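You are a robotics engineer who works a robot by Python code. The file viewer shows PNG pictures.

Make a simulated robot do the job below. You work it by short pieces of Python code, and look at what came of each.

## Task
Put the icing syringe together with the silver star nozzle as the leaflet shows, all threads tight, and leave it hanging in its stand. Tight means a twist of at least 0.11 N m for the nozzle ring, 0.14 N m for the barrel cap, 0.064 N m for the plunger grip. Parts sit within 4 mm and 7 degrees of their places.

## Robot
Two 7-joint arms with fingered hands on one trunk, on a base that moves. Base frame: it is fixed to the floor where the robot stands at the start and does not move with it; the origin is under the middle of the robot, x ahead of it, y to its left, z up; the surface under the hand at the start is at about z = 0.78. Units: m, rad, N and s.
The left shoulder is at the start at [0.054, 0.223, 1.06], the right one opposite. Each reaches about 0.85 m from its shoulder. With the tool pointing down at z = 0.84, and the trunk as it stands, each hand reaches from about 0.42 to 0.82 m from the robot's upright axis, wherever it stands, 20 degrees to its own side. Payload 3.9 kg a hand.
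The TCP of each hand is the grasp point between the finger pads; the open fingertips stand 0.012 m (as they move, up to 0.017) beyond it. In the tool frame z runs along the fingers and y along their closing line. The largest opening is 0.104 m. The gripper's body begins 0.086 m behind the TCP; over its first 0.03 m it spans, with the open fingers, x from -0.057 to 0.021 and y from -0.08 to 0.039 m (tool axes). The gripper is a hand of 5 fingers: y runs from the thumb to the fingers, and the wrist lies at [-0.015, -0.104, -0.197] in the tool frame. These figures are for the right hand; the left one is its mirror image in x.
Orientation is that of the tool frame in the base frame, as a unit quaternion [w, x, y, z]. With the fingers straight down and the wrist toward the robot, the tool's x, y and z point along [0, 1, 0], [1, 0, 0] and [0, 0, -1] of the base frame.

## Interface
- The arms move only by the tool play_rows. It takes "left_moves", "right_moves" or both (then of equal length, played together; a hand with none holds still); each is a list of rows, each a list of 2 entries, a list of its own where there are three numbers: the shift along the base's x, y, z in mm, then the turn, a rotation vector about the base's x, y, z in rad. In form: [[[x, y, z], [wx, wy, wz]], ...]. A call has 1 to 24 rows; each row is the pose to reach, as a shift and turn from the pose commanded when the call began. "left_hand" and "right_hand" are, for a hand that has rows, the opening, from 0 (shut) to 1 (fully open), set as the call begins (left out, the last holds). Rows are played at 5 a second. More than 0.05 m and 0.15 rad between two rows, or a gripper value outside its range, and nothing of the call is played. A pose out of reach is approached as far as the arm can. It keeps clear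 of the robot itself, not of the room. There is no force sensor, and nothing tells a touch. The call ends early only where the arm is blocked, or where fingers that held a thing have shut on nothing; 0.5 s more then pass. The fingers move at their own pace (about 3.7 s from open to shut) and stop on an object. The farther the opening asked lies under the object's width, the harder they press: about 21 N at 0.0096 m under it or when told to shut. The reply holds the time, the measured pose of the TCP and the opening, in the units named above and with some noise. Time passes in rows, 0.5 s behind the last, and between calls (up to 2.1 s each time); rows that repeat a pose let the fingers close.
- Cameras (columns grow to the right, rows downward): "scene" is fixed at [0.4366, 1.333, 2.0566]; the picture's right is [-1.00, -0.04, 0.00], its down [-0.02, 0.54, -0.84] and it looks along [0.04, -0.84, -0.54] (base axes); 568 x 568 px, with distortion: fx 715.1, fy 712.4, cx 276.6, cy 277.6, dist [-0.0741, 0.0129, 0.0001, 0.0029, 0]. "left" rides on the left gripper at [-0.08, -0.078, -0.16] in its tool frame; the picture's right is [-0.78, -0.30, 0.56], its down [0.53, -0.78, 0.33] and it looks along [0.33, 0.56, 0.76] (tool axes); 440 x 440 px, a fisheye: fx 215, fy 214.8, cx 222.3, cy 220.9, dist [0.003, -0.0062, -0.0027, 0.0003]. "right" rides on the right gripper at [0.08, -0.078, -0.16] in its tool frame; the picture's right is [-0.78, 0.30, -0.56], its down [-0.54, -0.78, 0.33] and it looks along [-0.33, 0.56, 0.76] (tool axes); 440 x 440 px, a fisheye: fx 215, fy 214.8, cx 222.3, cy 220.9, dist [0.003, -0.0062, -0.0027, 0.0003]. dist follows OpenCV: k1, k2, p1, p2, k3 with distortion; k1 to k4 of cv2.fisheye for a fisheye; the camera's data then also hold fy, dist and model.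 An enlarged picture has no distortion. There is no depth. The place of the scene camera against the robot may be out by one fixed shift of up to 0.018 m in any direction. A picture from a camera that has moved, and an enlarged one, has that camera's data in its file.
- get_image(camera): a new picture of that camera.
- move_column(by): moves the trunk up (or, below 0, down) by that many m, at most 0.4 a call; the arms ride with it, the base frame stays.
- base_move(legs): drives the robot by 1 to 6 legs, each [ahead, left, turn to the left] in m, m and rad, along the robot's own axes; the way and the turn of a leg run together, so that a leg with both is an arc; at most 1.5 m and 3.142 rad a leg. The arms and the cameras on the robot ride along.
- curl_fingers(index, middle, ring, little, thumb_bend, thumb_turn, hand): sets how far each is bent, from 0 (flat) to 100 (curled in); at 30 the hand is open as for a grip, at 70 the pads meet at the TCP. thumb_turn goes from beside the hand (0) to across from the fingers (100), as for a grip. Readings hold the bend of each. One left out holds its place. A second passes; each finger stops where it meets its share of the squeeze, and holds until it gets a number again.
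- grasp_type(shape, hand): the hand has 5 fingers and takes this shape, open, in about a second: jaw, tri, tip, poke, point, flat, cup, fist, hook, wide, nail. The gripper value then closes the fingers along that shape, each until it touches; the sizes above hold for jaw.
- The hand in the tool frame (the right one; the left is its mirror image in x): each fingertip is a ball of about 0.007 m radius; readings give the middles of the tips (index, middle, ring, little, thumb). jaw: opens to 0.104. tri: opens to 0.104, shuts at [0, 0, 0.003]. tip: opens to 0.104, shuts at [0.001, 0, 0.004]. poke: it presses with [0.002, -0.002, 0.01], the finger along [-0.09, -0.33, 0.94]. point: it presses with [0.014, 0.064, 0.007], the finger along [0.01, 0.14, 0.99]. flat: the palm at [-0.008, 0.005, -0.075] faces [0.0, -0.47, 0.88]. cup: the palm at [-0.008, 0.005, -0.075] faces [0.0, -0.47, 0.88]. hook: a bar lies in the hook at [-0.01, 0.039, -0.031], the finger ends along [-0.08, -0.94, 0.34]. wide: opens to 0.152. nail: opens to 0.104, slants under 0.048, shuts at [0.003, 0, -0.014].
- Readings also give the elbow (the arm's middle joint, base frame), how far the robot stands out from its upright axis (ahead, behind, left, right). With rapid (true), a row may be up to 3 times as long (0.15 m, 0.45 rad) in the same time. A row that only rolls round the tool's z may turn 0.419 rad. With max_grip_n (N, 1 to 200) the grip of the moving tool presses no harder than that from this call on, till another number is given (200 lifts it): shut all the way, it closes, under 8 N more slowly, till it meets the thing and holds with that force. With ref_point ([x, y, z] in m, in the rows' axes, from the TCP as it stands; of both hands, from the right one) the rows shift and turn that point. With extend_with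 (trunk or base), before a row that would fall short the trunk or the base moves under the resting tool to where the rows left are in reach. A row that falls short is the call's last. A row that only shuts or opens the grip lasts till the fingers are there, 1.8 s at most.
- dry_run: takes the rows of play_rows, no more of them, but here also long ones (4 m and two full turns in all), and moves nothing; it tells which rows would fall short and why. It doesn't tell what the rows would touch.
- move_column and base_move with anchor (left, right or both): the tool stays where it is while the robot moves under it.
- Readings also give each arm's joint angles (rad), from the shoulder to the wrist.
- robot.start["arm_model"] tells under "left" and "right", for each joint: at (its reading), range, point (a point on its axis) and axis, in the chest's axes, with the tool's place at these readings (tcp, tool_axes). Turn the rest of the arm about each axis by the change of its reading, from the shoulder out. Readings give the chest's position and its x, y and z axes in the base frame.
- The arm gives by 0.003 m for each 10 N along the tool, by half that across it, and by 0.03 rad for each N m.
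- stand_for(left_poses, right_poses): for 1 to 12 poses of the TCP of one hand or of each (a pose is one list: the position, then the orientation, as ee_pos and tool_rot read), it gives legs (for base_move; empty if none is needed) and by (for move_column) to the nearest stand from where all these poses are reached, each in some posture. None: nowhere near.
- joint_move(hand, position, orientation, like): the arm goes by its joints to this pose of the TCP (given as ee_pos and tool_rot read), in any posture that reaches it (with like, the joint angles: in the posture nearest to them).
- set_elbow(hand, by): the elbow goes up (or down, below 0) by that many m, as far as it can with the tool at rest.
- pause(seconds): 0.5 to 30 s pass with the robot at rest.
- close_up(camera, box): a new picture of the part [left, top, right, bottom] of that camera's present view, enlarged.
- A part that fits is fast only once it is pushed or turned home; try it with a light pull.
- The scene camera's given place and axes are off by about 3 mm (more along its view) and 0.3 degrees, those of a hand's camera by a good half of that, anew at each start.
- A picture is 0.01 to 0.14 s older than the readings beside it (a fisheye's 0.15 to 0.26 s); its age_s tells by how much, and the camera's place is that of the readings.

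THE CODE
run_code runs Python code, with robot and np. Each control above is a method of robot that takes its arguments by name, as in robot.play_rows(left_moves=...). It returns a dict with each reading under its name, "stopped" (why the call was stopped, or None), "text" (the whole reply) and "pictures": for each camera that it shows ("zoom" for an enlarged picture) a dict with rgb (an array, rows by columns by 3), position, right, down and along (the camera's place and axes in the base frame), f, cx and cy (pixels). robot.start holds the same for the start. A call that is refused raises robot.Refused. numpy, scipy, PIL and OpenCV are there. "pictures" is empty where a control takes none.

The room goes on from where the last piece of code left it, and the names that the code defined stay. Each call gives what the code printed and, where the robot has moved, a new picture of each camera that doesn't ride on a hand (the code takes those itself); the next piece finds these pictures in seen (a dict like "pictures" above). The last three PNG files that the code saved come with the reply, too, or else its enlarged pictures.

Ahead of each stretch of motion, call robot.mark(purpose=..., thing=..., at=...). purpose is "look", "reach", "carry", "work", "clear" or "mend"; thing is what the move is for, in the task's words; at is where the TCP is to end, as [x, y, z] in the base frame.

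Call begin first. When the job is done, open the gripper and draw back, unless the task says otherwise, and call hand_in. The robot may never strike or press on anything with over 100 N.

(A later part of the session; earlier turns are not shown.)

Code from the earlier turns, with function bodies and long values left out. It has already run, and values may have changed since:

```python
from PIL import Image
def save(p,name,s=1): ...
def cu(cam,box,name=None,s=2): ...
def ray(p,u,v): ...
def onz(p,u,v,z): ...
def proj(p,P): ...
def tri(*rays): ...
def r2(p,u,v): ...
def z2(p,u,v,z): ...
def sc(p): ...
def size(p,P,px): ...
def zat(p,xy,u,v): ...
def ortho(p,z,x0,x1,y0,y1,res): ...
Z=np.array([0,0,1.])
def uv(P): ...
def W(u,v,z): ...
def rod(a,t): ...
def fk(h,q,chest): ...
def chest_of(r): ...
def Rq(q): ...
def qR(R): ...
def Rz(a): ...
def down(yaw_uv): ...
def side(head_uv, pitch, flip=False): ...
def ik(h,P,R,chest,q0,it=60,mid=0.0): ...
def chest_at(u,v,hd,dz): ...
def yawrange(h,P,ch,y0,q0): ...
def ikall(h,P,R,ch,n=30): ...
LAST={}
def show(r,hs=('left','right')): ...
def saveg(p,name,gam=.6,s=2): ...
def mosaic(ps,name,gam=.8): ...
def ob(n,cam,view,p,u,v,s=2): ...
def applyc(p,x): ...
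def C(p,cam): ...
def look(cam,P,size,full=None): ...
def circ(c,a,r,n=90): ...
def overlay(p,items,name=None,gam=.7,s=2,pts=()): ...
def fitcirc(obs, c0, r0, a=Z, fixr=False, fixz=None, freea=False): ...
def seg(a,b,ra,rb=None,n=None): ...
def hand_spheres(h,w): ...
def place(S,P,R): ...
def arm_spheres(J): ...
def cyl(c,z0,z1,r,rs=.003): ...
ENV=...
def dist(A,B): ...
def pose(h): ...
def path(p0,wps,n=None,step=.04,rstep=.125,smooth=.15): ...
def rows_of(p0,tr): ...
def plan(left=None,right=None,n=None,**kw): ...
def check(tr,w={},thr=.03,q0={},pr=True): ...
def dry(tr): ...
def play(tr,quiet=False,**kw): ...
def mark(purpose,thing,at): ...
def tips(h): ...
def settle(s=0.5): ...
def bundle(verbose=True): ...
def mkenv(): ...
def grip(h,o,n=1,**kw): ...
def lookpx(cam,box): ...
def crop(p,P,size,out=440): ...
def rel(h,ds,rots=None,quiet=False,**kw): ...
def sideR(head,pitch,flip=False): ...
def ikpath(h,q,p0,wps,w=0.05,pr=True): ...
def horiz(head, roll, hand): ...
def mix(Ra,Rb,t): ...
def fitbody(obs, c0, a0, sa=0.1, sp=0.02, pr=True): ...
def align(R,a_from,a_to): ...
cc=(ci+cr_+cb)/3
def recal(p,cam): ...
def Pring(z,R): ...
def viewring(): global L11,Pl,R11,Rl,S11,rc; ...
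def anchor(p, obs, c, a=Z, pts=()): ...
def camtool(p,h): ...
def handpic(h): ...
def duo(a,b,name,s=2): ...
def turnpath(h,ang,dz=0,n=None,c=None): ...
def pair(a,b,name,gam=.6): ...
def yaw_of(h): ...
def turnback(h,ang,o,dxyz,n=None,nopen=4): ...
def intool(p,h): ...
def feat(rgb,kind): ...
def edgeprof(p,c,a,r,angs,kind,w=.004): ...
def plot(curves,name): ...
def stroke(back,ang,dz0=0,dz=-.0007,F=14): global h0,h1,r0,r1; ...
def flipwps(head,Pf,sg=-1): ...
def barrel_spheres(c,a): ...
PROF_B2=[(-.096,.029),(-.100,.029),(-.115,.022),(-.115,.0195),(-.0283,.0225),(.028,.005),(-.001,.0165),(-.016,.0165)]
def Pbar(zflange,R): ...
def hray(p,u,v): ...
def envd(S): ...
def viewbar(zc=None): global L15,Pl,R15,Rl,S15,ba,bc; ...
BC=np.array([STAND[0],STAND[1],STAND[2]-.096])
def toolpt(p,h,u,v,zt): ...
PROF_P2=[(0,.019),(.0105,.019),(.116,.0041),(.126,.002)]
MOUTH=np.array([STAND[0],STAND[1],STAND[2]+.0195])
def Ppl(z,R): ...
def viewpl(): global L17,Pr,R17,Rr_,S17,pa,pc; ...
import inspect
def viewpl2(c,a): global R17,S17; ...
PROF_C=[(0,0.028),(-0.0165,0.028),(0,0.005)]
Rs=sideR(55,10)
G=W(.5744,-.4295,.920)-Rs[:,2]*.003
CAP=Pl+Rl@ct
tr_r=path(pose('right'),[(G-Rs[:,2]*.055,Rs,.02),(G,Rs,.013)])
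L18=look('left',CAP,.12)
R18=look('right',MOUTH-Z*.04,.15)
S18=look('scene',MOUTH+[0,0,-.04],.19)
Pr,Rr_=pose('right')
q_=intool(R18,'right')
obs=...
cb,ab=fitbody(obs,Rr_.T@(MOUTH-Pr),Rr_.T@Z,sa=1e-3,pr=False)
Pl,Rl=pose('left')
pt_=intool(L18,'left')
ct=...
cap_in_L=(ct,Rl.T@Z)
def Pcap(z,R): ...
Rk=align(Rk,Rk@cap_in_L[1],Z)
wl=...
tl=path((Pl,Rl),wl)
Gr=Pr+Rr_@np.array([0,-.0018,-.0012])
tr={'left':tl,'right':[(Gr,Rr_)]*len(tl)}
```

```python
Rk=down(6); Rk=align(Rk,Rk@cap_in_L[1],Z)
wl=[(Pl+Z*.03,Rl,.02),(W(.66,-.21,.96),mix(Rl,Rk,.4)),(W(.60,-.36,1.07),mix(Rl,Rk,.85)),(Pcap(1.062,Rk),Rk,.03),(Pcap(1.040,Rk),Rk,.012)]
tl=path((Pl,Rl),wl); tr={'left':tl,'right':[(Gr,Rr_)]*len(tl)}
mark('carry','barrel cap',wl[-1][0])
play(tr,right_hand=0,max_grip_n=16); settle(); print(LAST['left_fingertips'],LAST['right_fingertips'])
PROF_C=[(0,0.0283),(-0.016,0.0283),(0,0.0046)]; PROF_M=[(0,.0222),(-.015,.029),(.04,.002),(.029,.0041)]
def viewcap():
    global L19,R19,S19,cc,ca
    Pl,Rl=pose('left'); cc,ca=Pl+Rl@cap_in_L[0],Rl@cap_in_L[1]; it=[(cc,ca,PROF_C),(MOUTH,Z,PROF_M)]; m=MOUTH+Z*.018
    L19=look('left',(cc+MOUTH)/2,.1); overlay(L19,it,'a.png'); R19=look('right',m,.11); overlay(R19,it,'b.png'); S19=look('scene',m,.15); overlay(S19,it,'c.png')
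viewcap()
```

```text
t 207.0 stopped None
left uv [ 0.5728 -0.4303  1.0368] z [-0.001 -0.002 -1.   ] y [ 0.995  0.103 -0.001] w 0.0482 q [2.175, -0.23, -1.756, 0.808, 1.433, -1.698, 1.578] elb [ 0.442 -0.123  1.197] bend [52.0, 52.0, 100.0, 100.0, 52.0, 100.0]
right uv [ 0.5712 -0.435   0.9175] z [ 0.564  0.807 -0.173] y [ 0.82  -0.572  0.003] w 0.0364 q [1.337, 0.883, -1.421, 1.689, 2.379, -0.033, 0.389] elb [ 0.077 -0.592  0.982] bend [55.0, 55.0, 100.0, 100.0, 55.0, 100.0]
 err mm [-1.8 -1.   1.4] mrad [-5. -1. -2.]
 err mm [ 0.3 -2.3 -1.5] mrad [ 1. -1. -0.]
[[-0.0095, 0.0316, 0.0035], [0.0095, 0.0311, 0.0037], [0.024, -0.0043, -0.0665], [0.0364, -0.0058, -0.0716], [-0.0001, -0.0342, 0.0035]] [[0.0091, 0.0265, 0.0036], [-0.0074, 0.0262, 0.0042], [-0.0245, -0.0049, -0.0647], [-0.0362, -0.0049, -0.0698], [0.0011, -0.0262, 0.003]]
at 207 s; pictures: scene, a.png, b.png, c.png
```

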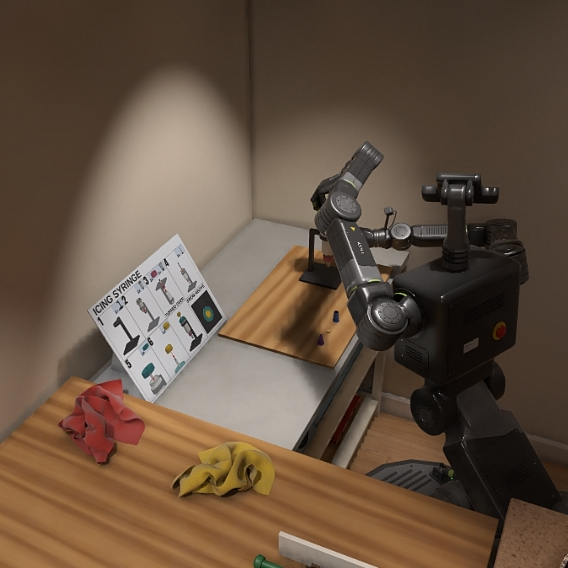

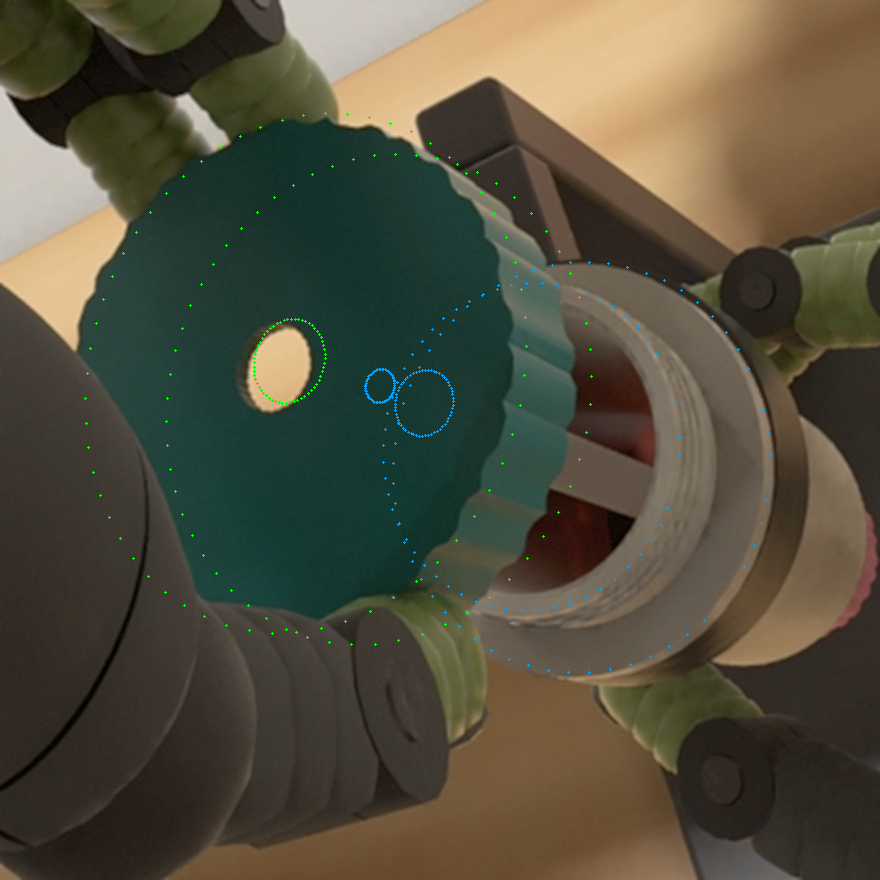

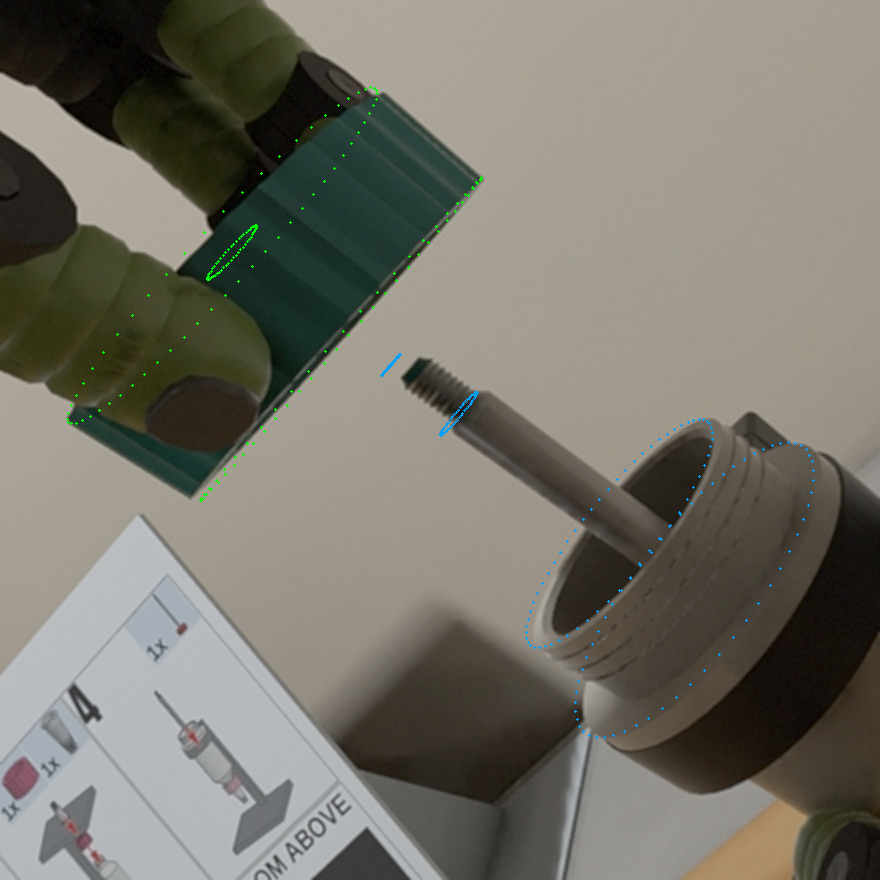

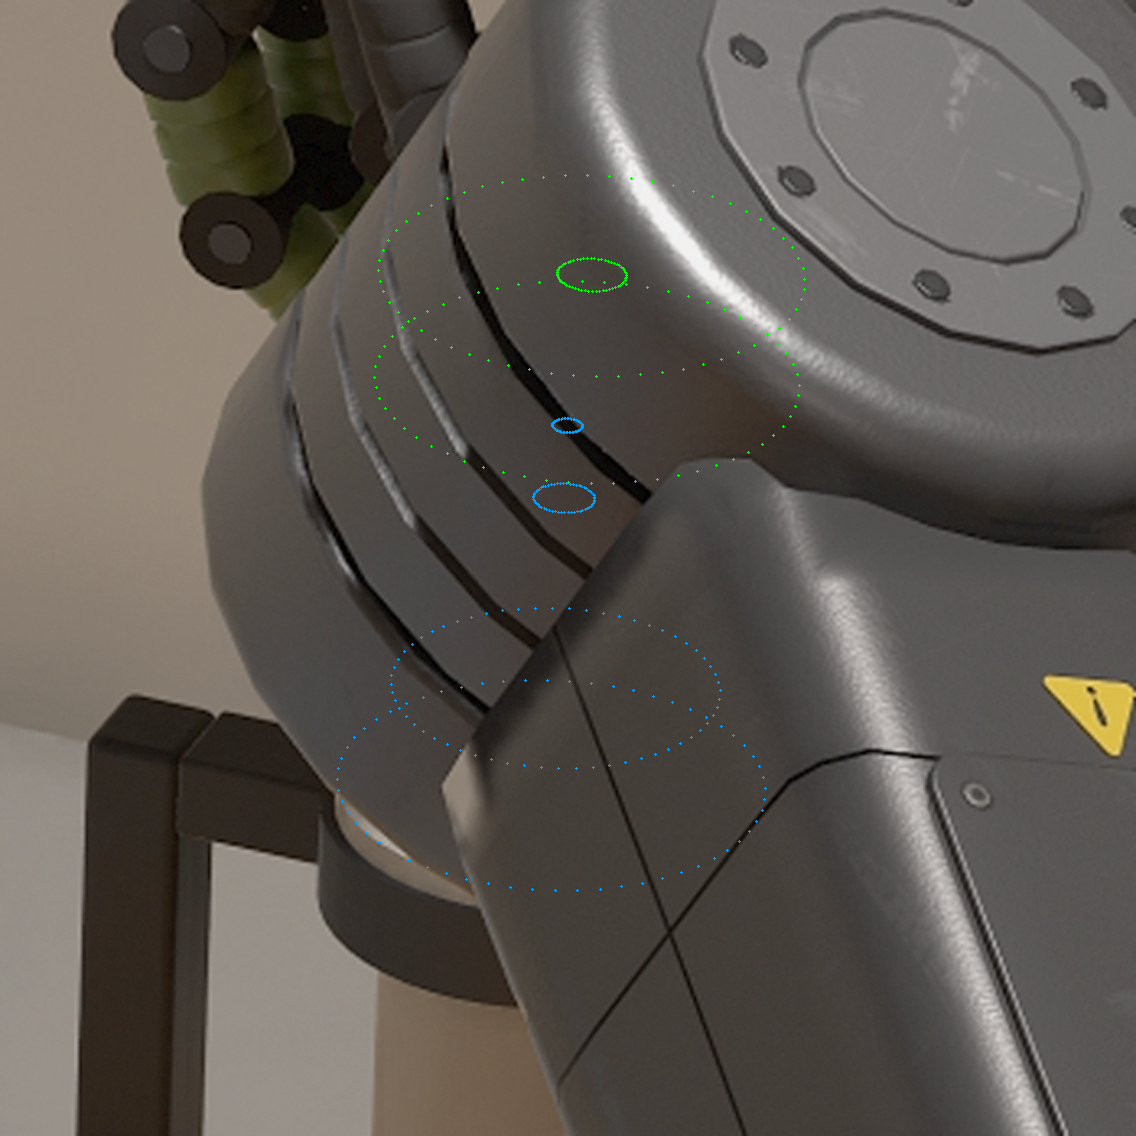

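```python
bR=[(0,.0222,[(533,632),(705,420),(722,440),(550,655)]),(0,.0195,[(550,622),(697,435)]),(-.015,.029,[(582,712),(795,444),(822,480),(625,738)])]
bL=[(-.015,.029,[(590,264),(770,470),(570,677)]),(0,.0195,[(655,450),(600,570),(510,594),(600,318)])]
Ra=anchor(R19,bR,MOUTH); La=anchor(L19,bL,MOUTH)
mb,ab=fitbody([(Ra,)+o for o in bR]+[(La,)+o for o in bL]+[(Ra,.029,.0041,[(490,392),(453,432)]),(La,0,.0041,[(600,446),(585,499)])],MOUTH,Z)
oc=[(Ra,0,.0283,[(387,93),(68,418),(290,160)]),(Ra,-.016,.0283,[(483,180),(193,498)]),
    (La,0,.0283,[(80,340),(300,119),(512,330),(420,150),(490,235),(485,480),(430,555),(160,185)]),(La,0,.0046,[(237,372),(311,360),(283,324),(268,412)]),(La,-.016,.0283,[(576,390),(525,550),(555,275)])]
c_,a_=fitbody(oc,cc,ca,sa=.01)
it=[(c_,a_,PROF_C),(mb,ab,PROF_M+[(0,.0041),(-.015,.0041)])]; overlay(La,it,'a.png'); overlay(Ra,it,'b.png')
print('tip',uv(mb+ab*.04))
```

```text
shift [9.3 3.4] max 4.4
shift [-0.3  3.3] max 5.5
c [ 0.5725 -0.4312  0.9788] a [-0.032 -0.016  0.999] rms px 13.3 mean 0.3
c [ 0.5726 -0.4293  1.0418] a [-0.003 -0.012  1.   ] rms px 3.7 mean 0.8
tip [ 0.5712 -0.4319  1.0188]
at 207 s; pictures: a.png, b.png
```

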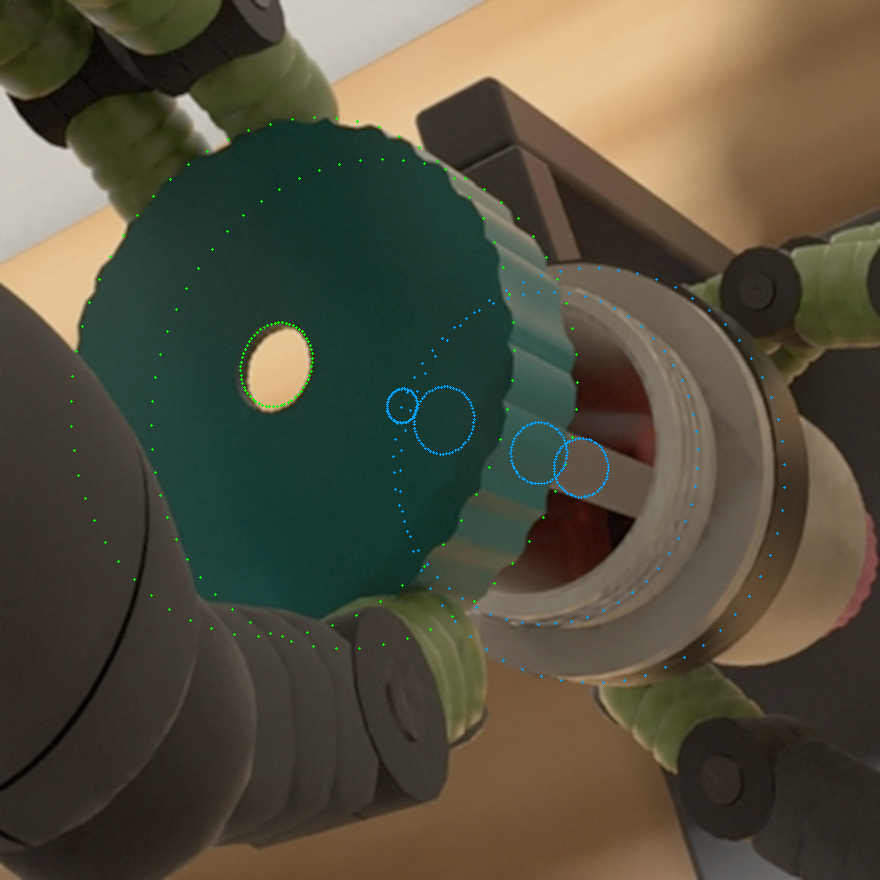

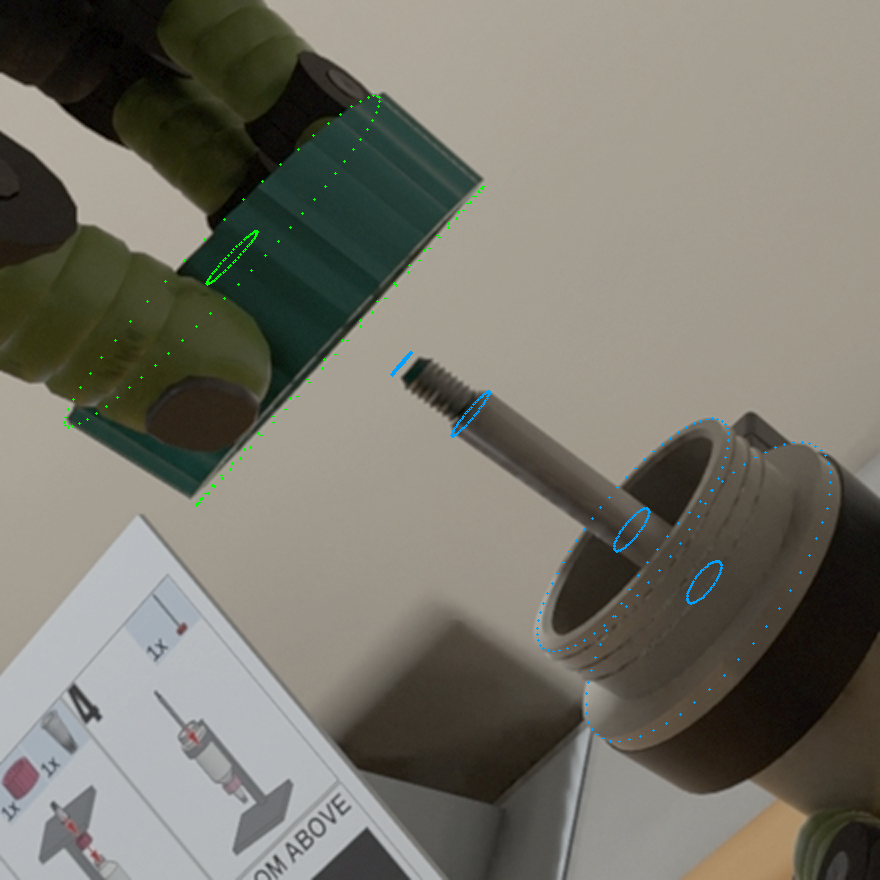

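```python
mb,ab=fitbody([(Ra,)+o for o in bR]+[(La,)+o for o in bL],MOUTH,Z,sa=.02)
it=[(c_,a_,PROF_C),(mb,ab,PROF_M+[(0,.0041),(-.03,.0041),(-.045,.0041)])]; overlay(La,it,'a.png'); overlay(Ra,it,'b.png')
print('tip',uv(mb+ab*.04))
```

```text
c [ 0.5743 -0.4295  0.9785] a [-0.009  0.002  1.   ] rms px 2.6 mean 0.9
tip [ 0.5739 -0.4294  1.0185]
at 207 s; pictures: a.png, b.png
```

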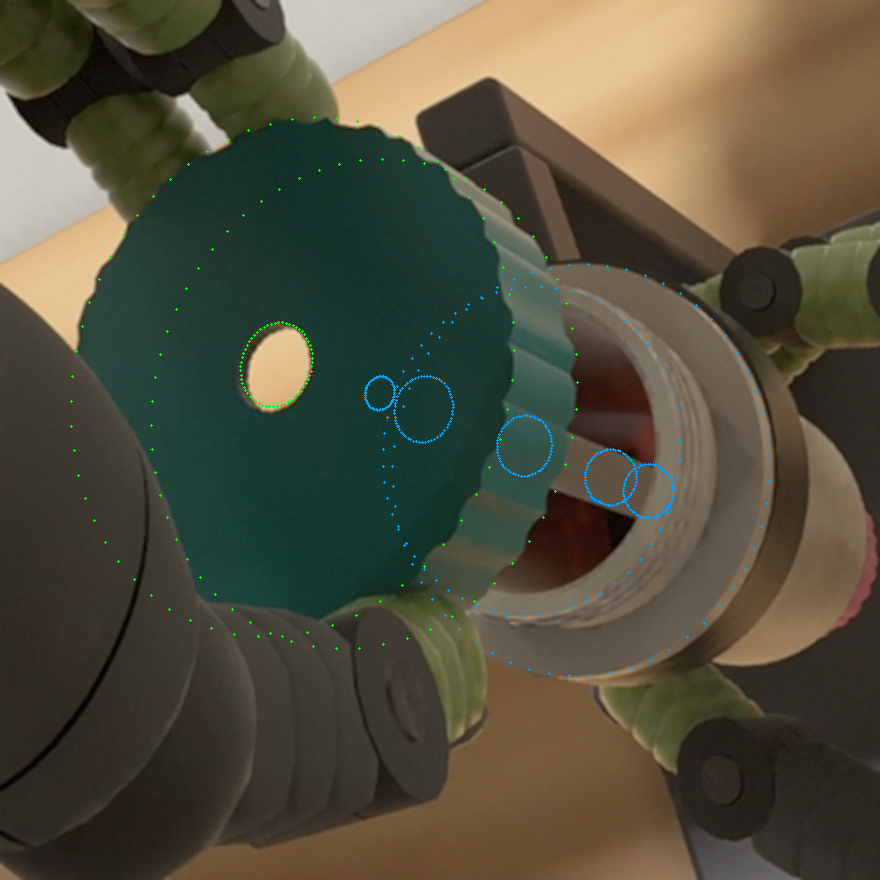

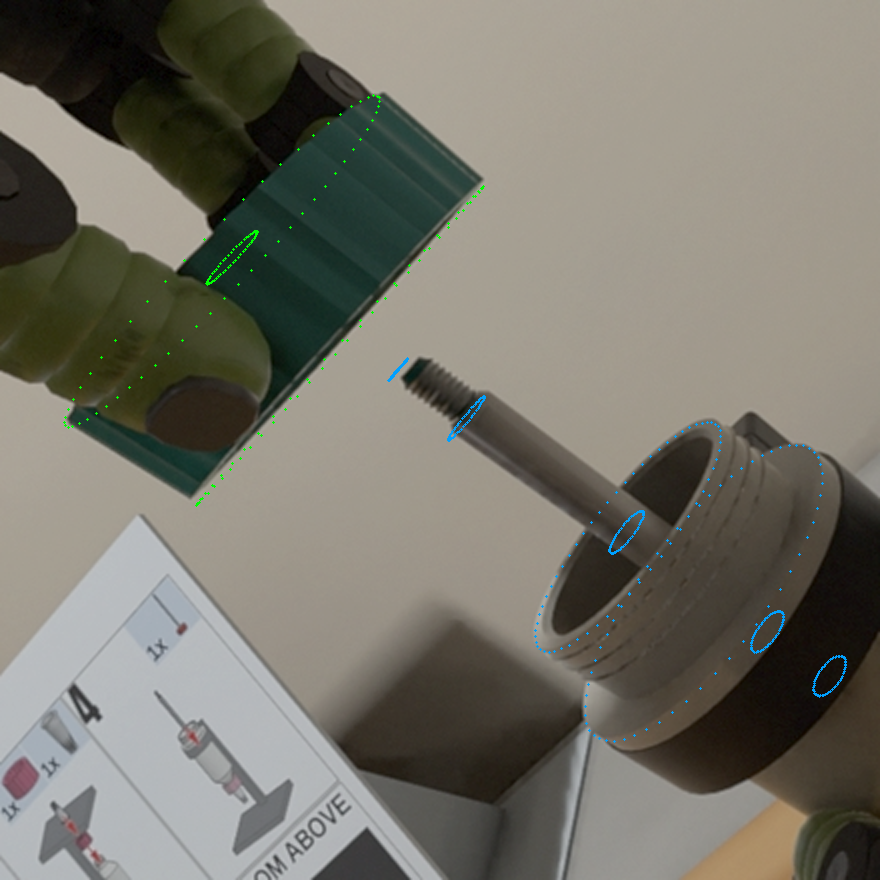

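```python
mark('carry','barrel cap',Pcap(0.984,Rk))
rel('left',[(1.2,-.4,-6),(1.5,-.5,-14),(1.5,-.5,-21),(1.5,-.5,-25.5)]); settle()
def viewcap(sc=False):
    global L19,R19,S19,cc,ca
    Pl,Rl=pose('left'); cc,ca=Pl+Rl@cap_in_L[0],Rl@cap_in_L[1]; it=[(cc,ca,PROF_C[:2]),(MOUTH,Z,PROF_M[:2])]; m=MOUTH+Z*.012
    L19=look('left',(cc+MOUTH)/2,.09); overlay(L19,it,'a.png',gam=.55); R19=look('right',m,.1); overlay(R19,it,'b.png',gam=.55)
    if sc: S19=look('scene',m,.15); overlay(S19,it,'c.png')
viewcap()
```

```text
t 208.6 stopped None
left uv [ 0.5737 -0.4283  1.0106] z [ 0.002 -0.001 -1.   ] y [0.995 0.103 0.002] w 0.0482 q [2.119, -0.202, -1.719, 0.876, 1.361, -1.703, 1.627] elb [ 0.458 -0.121  1.177] bend [52.0, 52.0, 100.0, 100.0, 52.0, 100.0]
at 209 s; pictures: scene, a.png, b.png
```

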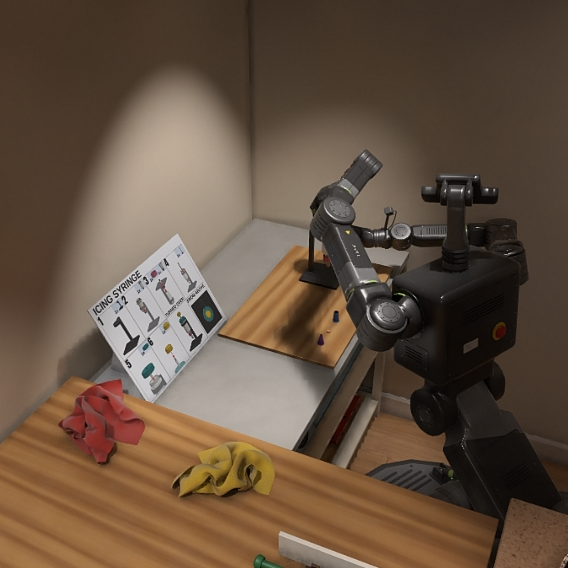

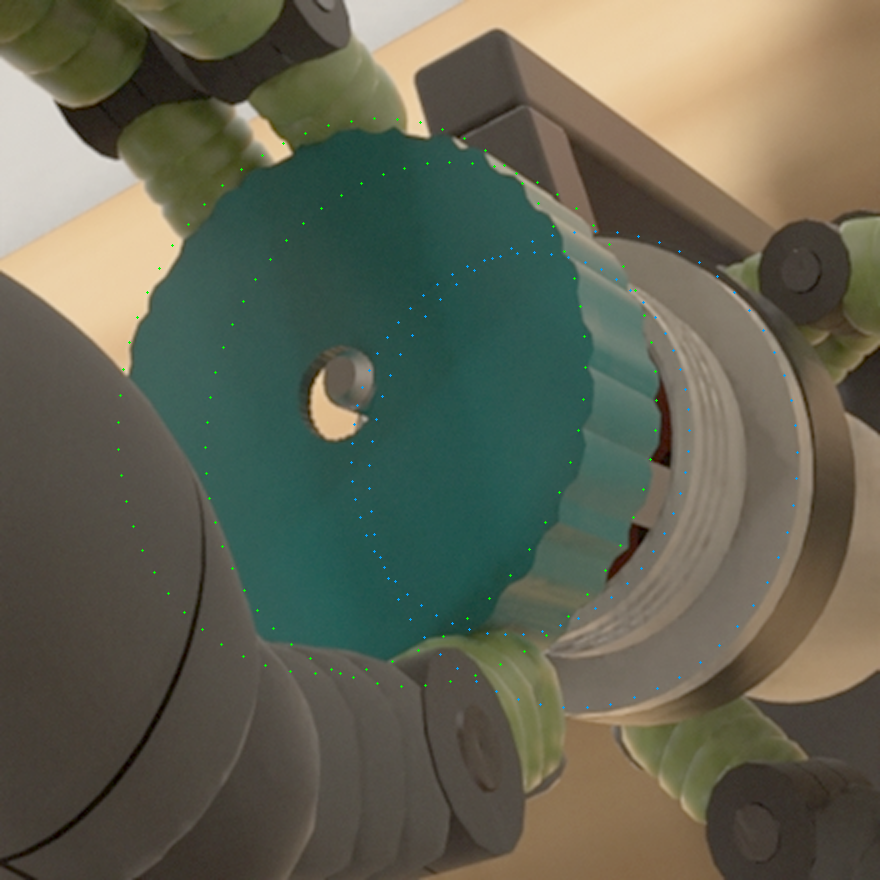

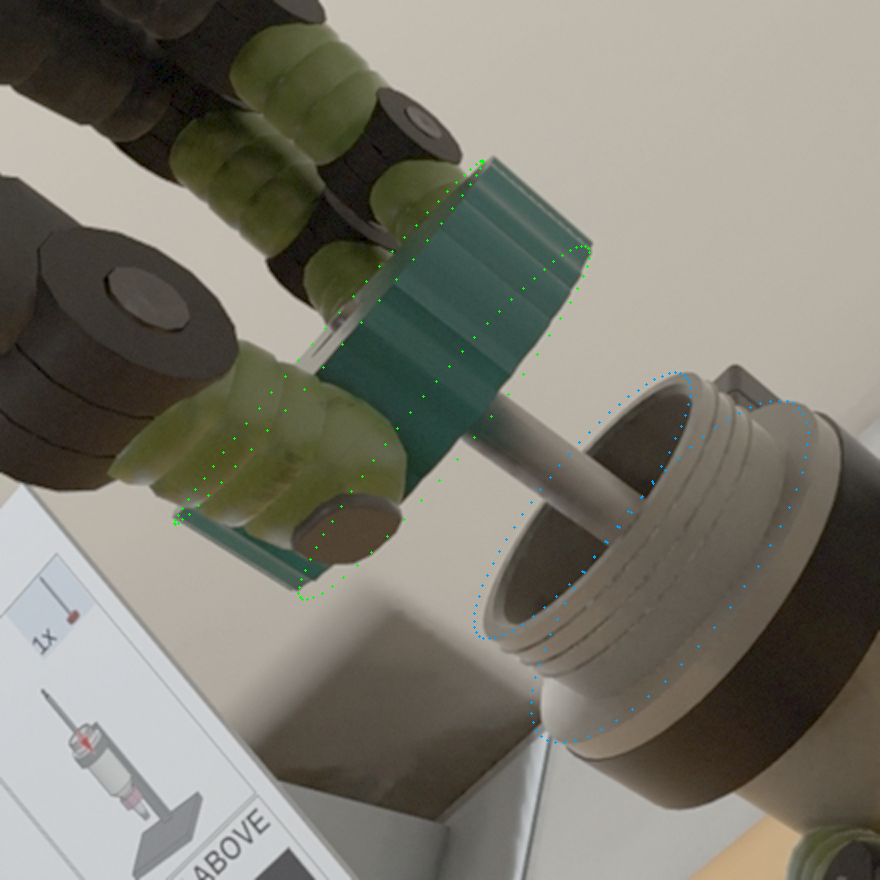

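```python
h_=z2(L19,338,393,cc[2]); t_=z2(L19,342,375,cc[2]+.001); d=uv(t_-h_)*1e3; print(d)
du,dv=d[0]*.8,d[1]*.8
rel('left',[(du,dv,-1),(du,dv,-4),(du,dv,-8),(du,dv,-13),(du,dv,-18),(du,dv,-20)]); settle(); viewcap()
```

```text
[ 1.1463 -1.4876  1.    ]
t 210.8 stopped None
left uv [ 0.576  -0.4312  0.9903] z [ 0.001 -0.003 -1.   ] y [0.995 0.103 0.   ] w 0.0481 q [2.049, -0.188, -1.67, 0.904, 1.272, -1.714, 1.648] elb [ 0.464 -0.121  1.161] bend [52.0, 52.0, 100.0, 100.0, 52.0, 100.0]
at 211 s; pictures: scene, a.png, b.png
```

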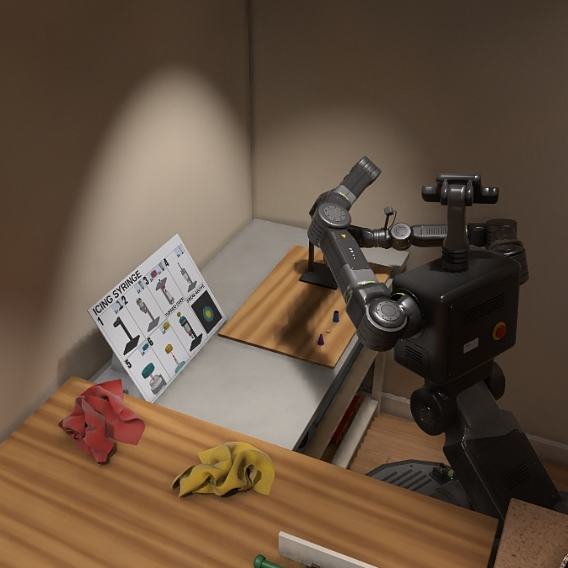

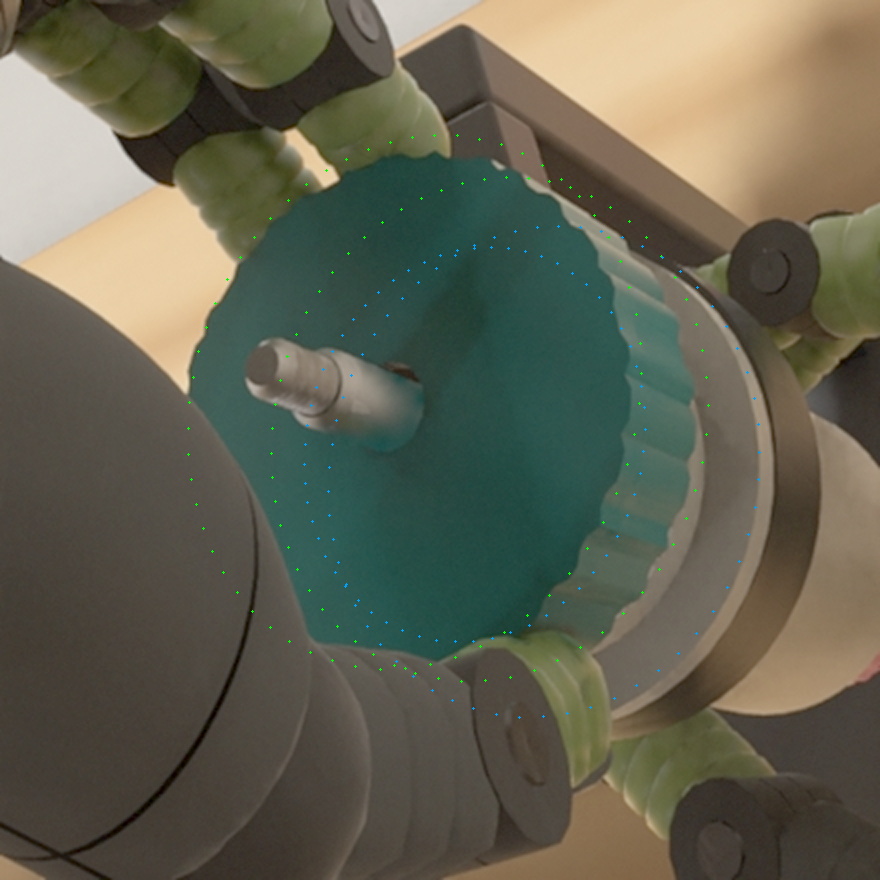

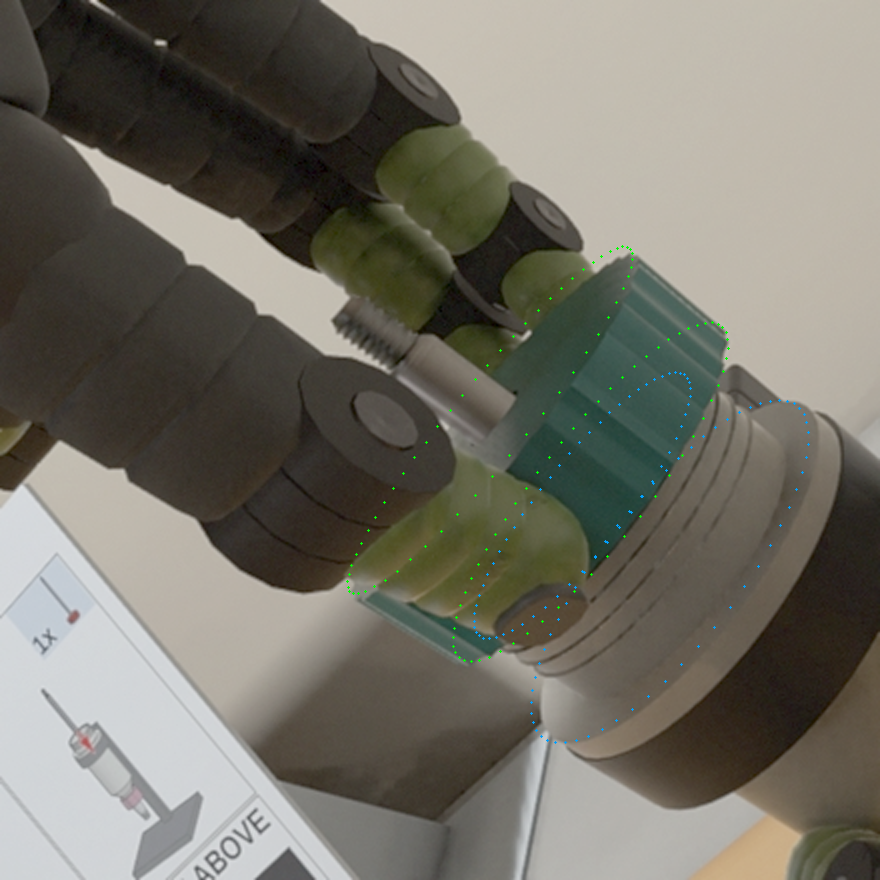

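```python
rel('left',[(-.2,.1,-2.5),(-.2,.1,-5),(-.2,.1,-7.5),(-.2,.1,-9.5)],left_hand=0,max_grip_n=10); settle(); viewcap(); print(LAST['left_fingertips']); show(LAST,('right',))
```

```text
t 212.4 stopped None
left uv [ 0.5755 -0.4303  0.9829] z [ 0.002 -0.004 -1.   ] y [0.995 0.103 0.002] w 0.0483 q [2.035, -0.187, -1.674, 0.918, 1.262, -1.709, 1.663] elb [ 0.466 -0.12   1.157] bend [52.0, 51.0, 100.0, 100.0, 51.0, 100.0]
[[-0.0077, 0.0308, 0.0037], [0.0076, 0.0316, 0.0038], [0.024, -0.0043, -0.0665], [0.0364, -0.0058, -0.0716], [-0.0005, -0.034, 0.0031]]
t 212.9 stopped None
right uv [ 0.571  -0.4353  0.9175] z [ 0.565  0.807 -0.172] y [ 0.819 -0.574  0.002] w 0.0364 q [1.34, 0.883, -1.422, 1.688, 2.379, -0.033, 0.391] elb [ 0.079 -0.597  0.977] bend [55.0, 55.0, 100.0, 100.0, 55.0, 100.0]
at 213 s; pictures: scene, a.png, b.png
```

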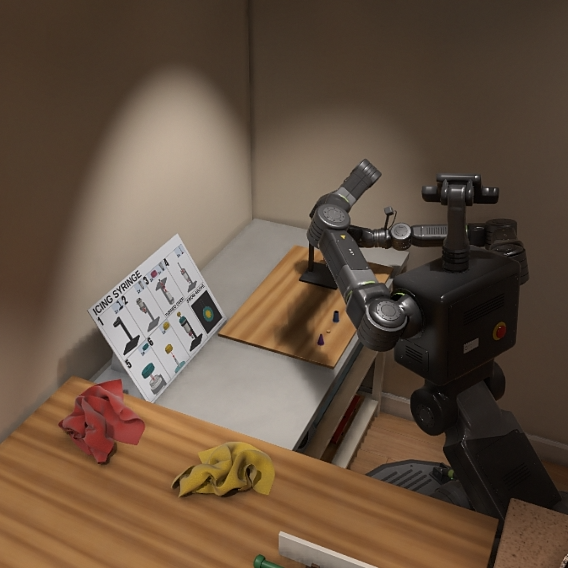

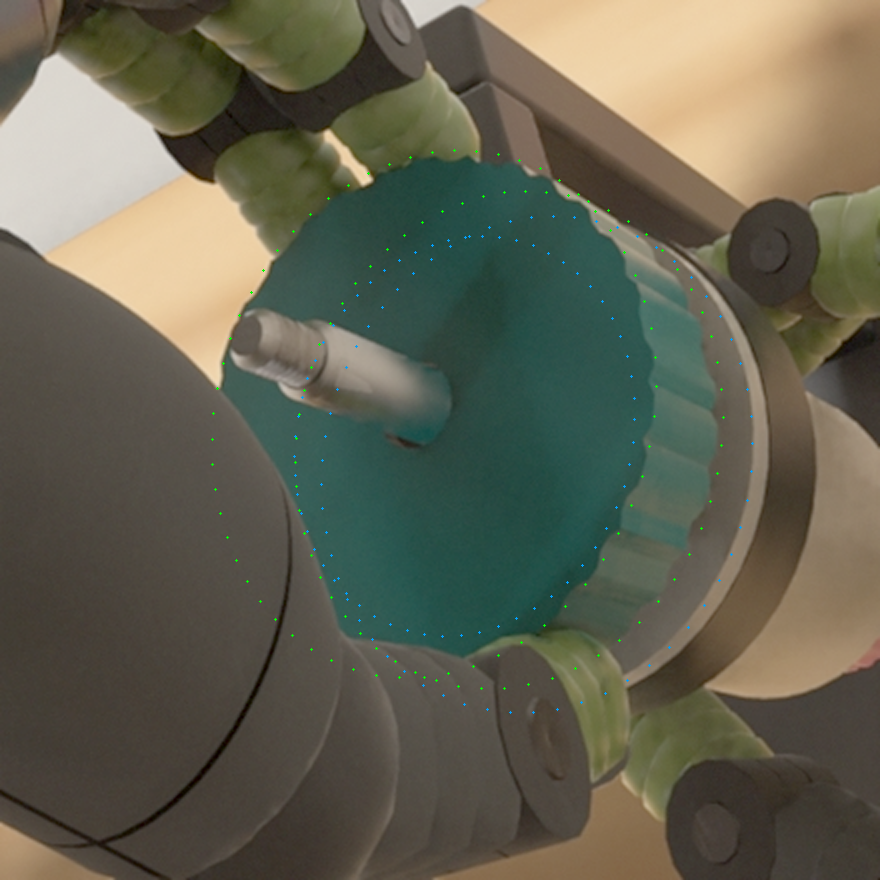

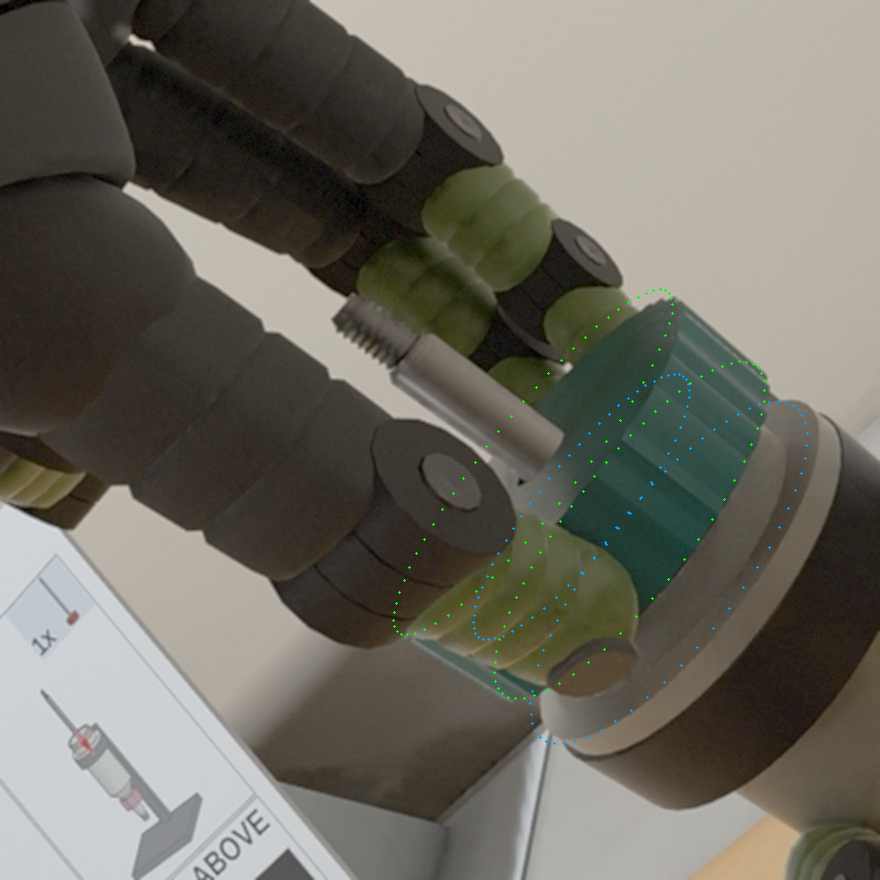

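```python
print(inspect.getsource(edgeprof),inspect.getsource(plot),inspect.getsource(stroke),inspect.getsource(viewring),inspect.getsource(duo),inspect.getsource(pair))
f=robot.get_image(camera='right')['pictures']['right']; c=proj(C(f,'right'),MOUTH+Z*.003)[0]; BOXR=[round(c[0]-50),round(c[1]-50),round(c[0]+50),round(c[1]+50)]; print(BOXR)
f=robot.get_image(camera='left')['pictures']['left']; c=proj(C(f,'left'),cc-Z*.006)[0]; BOXL=[round(c[0]-46),round(c[1]-46),round(c[0]+46),round(c[1]+46)]; print(BOXL)
A0=lookpx('right',BOXR); B0=lookpx('left',BOXL)
mark('work','barrel cap',Pcap(0.984,Rk))
rel('left',[(0,0,-1.5),(0,0,-3)]); settle()
A1=lookpx('right',BOXR); B1=lookpx('left',BOXL)
def two(a,b,name,gam=.55,s=2): Image.fromarray(np.hstack([overlay(a,[],gam=gam,s=s),overlay(b,[],gam=gam,s=s)])).save(name)
two(A0,A1,'a.png'); two(B0,B1,'b.png'); print(LAST['left_fingertips'])
```

```text
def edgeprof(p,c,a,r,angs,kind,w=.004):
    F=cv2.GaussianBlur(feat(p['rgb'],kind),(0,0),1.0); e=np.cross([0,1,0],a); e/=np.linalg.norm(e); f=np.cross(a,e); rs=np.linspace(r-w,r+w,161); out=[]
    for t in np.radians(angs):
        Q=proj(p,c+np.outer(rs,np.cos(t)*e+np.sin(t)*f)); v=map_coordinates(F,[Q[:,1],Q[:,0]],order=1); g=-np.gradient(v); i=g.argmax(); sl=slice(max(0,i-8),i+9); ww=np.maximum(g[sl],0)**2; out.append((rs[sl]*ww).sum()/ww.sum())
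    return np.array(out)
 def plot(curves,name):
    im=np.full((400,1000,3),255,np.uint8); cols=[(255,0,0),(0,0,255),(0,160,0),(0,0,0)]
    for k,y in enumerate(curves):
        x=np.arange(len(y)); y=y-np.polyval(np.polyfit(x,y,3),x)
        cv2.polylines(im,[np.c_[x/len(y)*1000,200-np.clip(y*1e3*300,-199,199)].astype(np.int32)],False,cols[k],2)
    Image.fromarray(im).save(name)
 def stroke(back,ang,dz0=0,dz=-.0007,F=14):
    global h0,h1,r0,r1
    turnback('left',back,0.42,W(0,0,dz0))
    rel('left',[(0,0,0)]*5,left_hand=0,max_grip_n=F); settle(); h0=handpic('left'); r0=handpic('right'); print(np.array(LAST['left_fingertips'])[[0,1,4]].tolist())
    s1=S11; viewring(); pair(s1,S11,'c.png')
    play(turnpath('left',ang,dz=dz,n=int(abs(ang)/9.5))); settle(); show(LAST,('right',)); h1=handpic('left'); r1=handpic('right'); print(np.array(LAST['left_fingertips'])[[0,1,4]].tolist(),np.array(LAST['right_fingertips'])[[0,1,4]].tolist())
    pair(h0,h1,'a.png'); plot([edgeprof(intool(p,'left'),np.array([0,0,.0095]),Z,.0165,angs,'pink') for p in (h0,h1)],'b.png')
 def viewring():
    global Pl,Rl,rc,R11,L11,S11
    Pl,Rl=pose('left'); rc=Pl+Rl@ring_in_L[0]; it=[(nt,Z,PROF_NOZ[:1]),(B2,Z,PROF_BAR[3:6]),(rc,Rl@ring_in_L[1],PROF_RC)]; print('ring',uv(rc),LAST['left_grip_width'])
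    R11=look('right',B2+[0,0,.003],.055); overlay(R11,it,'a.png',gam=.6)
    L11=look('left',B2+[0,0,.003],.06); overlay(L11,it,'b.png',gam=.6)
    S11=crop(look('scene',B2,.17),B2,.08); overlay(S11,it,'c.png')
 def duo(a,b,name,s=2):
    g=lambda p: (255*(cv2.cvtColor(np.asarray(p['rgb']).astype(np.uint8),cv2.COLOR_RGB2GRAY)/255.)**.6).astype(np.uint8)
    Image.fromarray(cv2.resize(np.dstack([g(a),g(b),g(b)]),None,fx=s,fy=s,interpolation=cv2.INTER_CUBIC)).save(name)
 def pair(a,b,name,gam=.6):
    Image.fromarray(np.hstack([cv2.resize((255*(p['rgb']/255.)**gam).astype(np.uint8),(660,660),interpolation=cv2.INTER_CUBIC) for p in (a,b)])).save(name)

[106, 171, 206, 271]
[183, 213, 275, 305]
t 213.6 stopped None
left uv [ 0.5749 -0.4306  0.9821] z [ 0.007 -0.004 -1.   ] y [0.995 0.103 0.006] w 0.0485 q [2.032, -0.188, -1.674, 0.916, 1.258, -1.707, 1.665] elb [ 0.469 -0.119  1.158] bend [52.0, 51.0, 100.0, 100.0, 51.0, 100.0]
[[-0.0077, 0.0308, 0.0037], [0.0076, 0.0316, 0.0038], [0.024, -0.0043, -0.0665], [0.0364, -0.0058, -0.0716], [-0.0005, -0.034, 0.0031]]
at 214 s; pictures: scene, a.png, b.png
```

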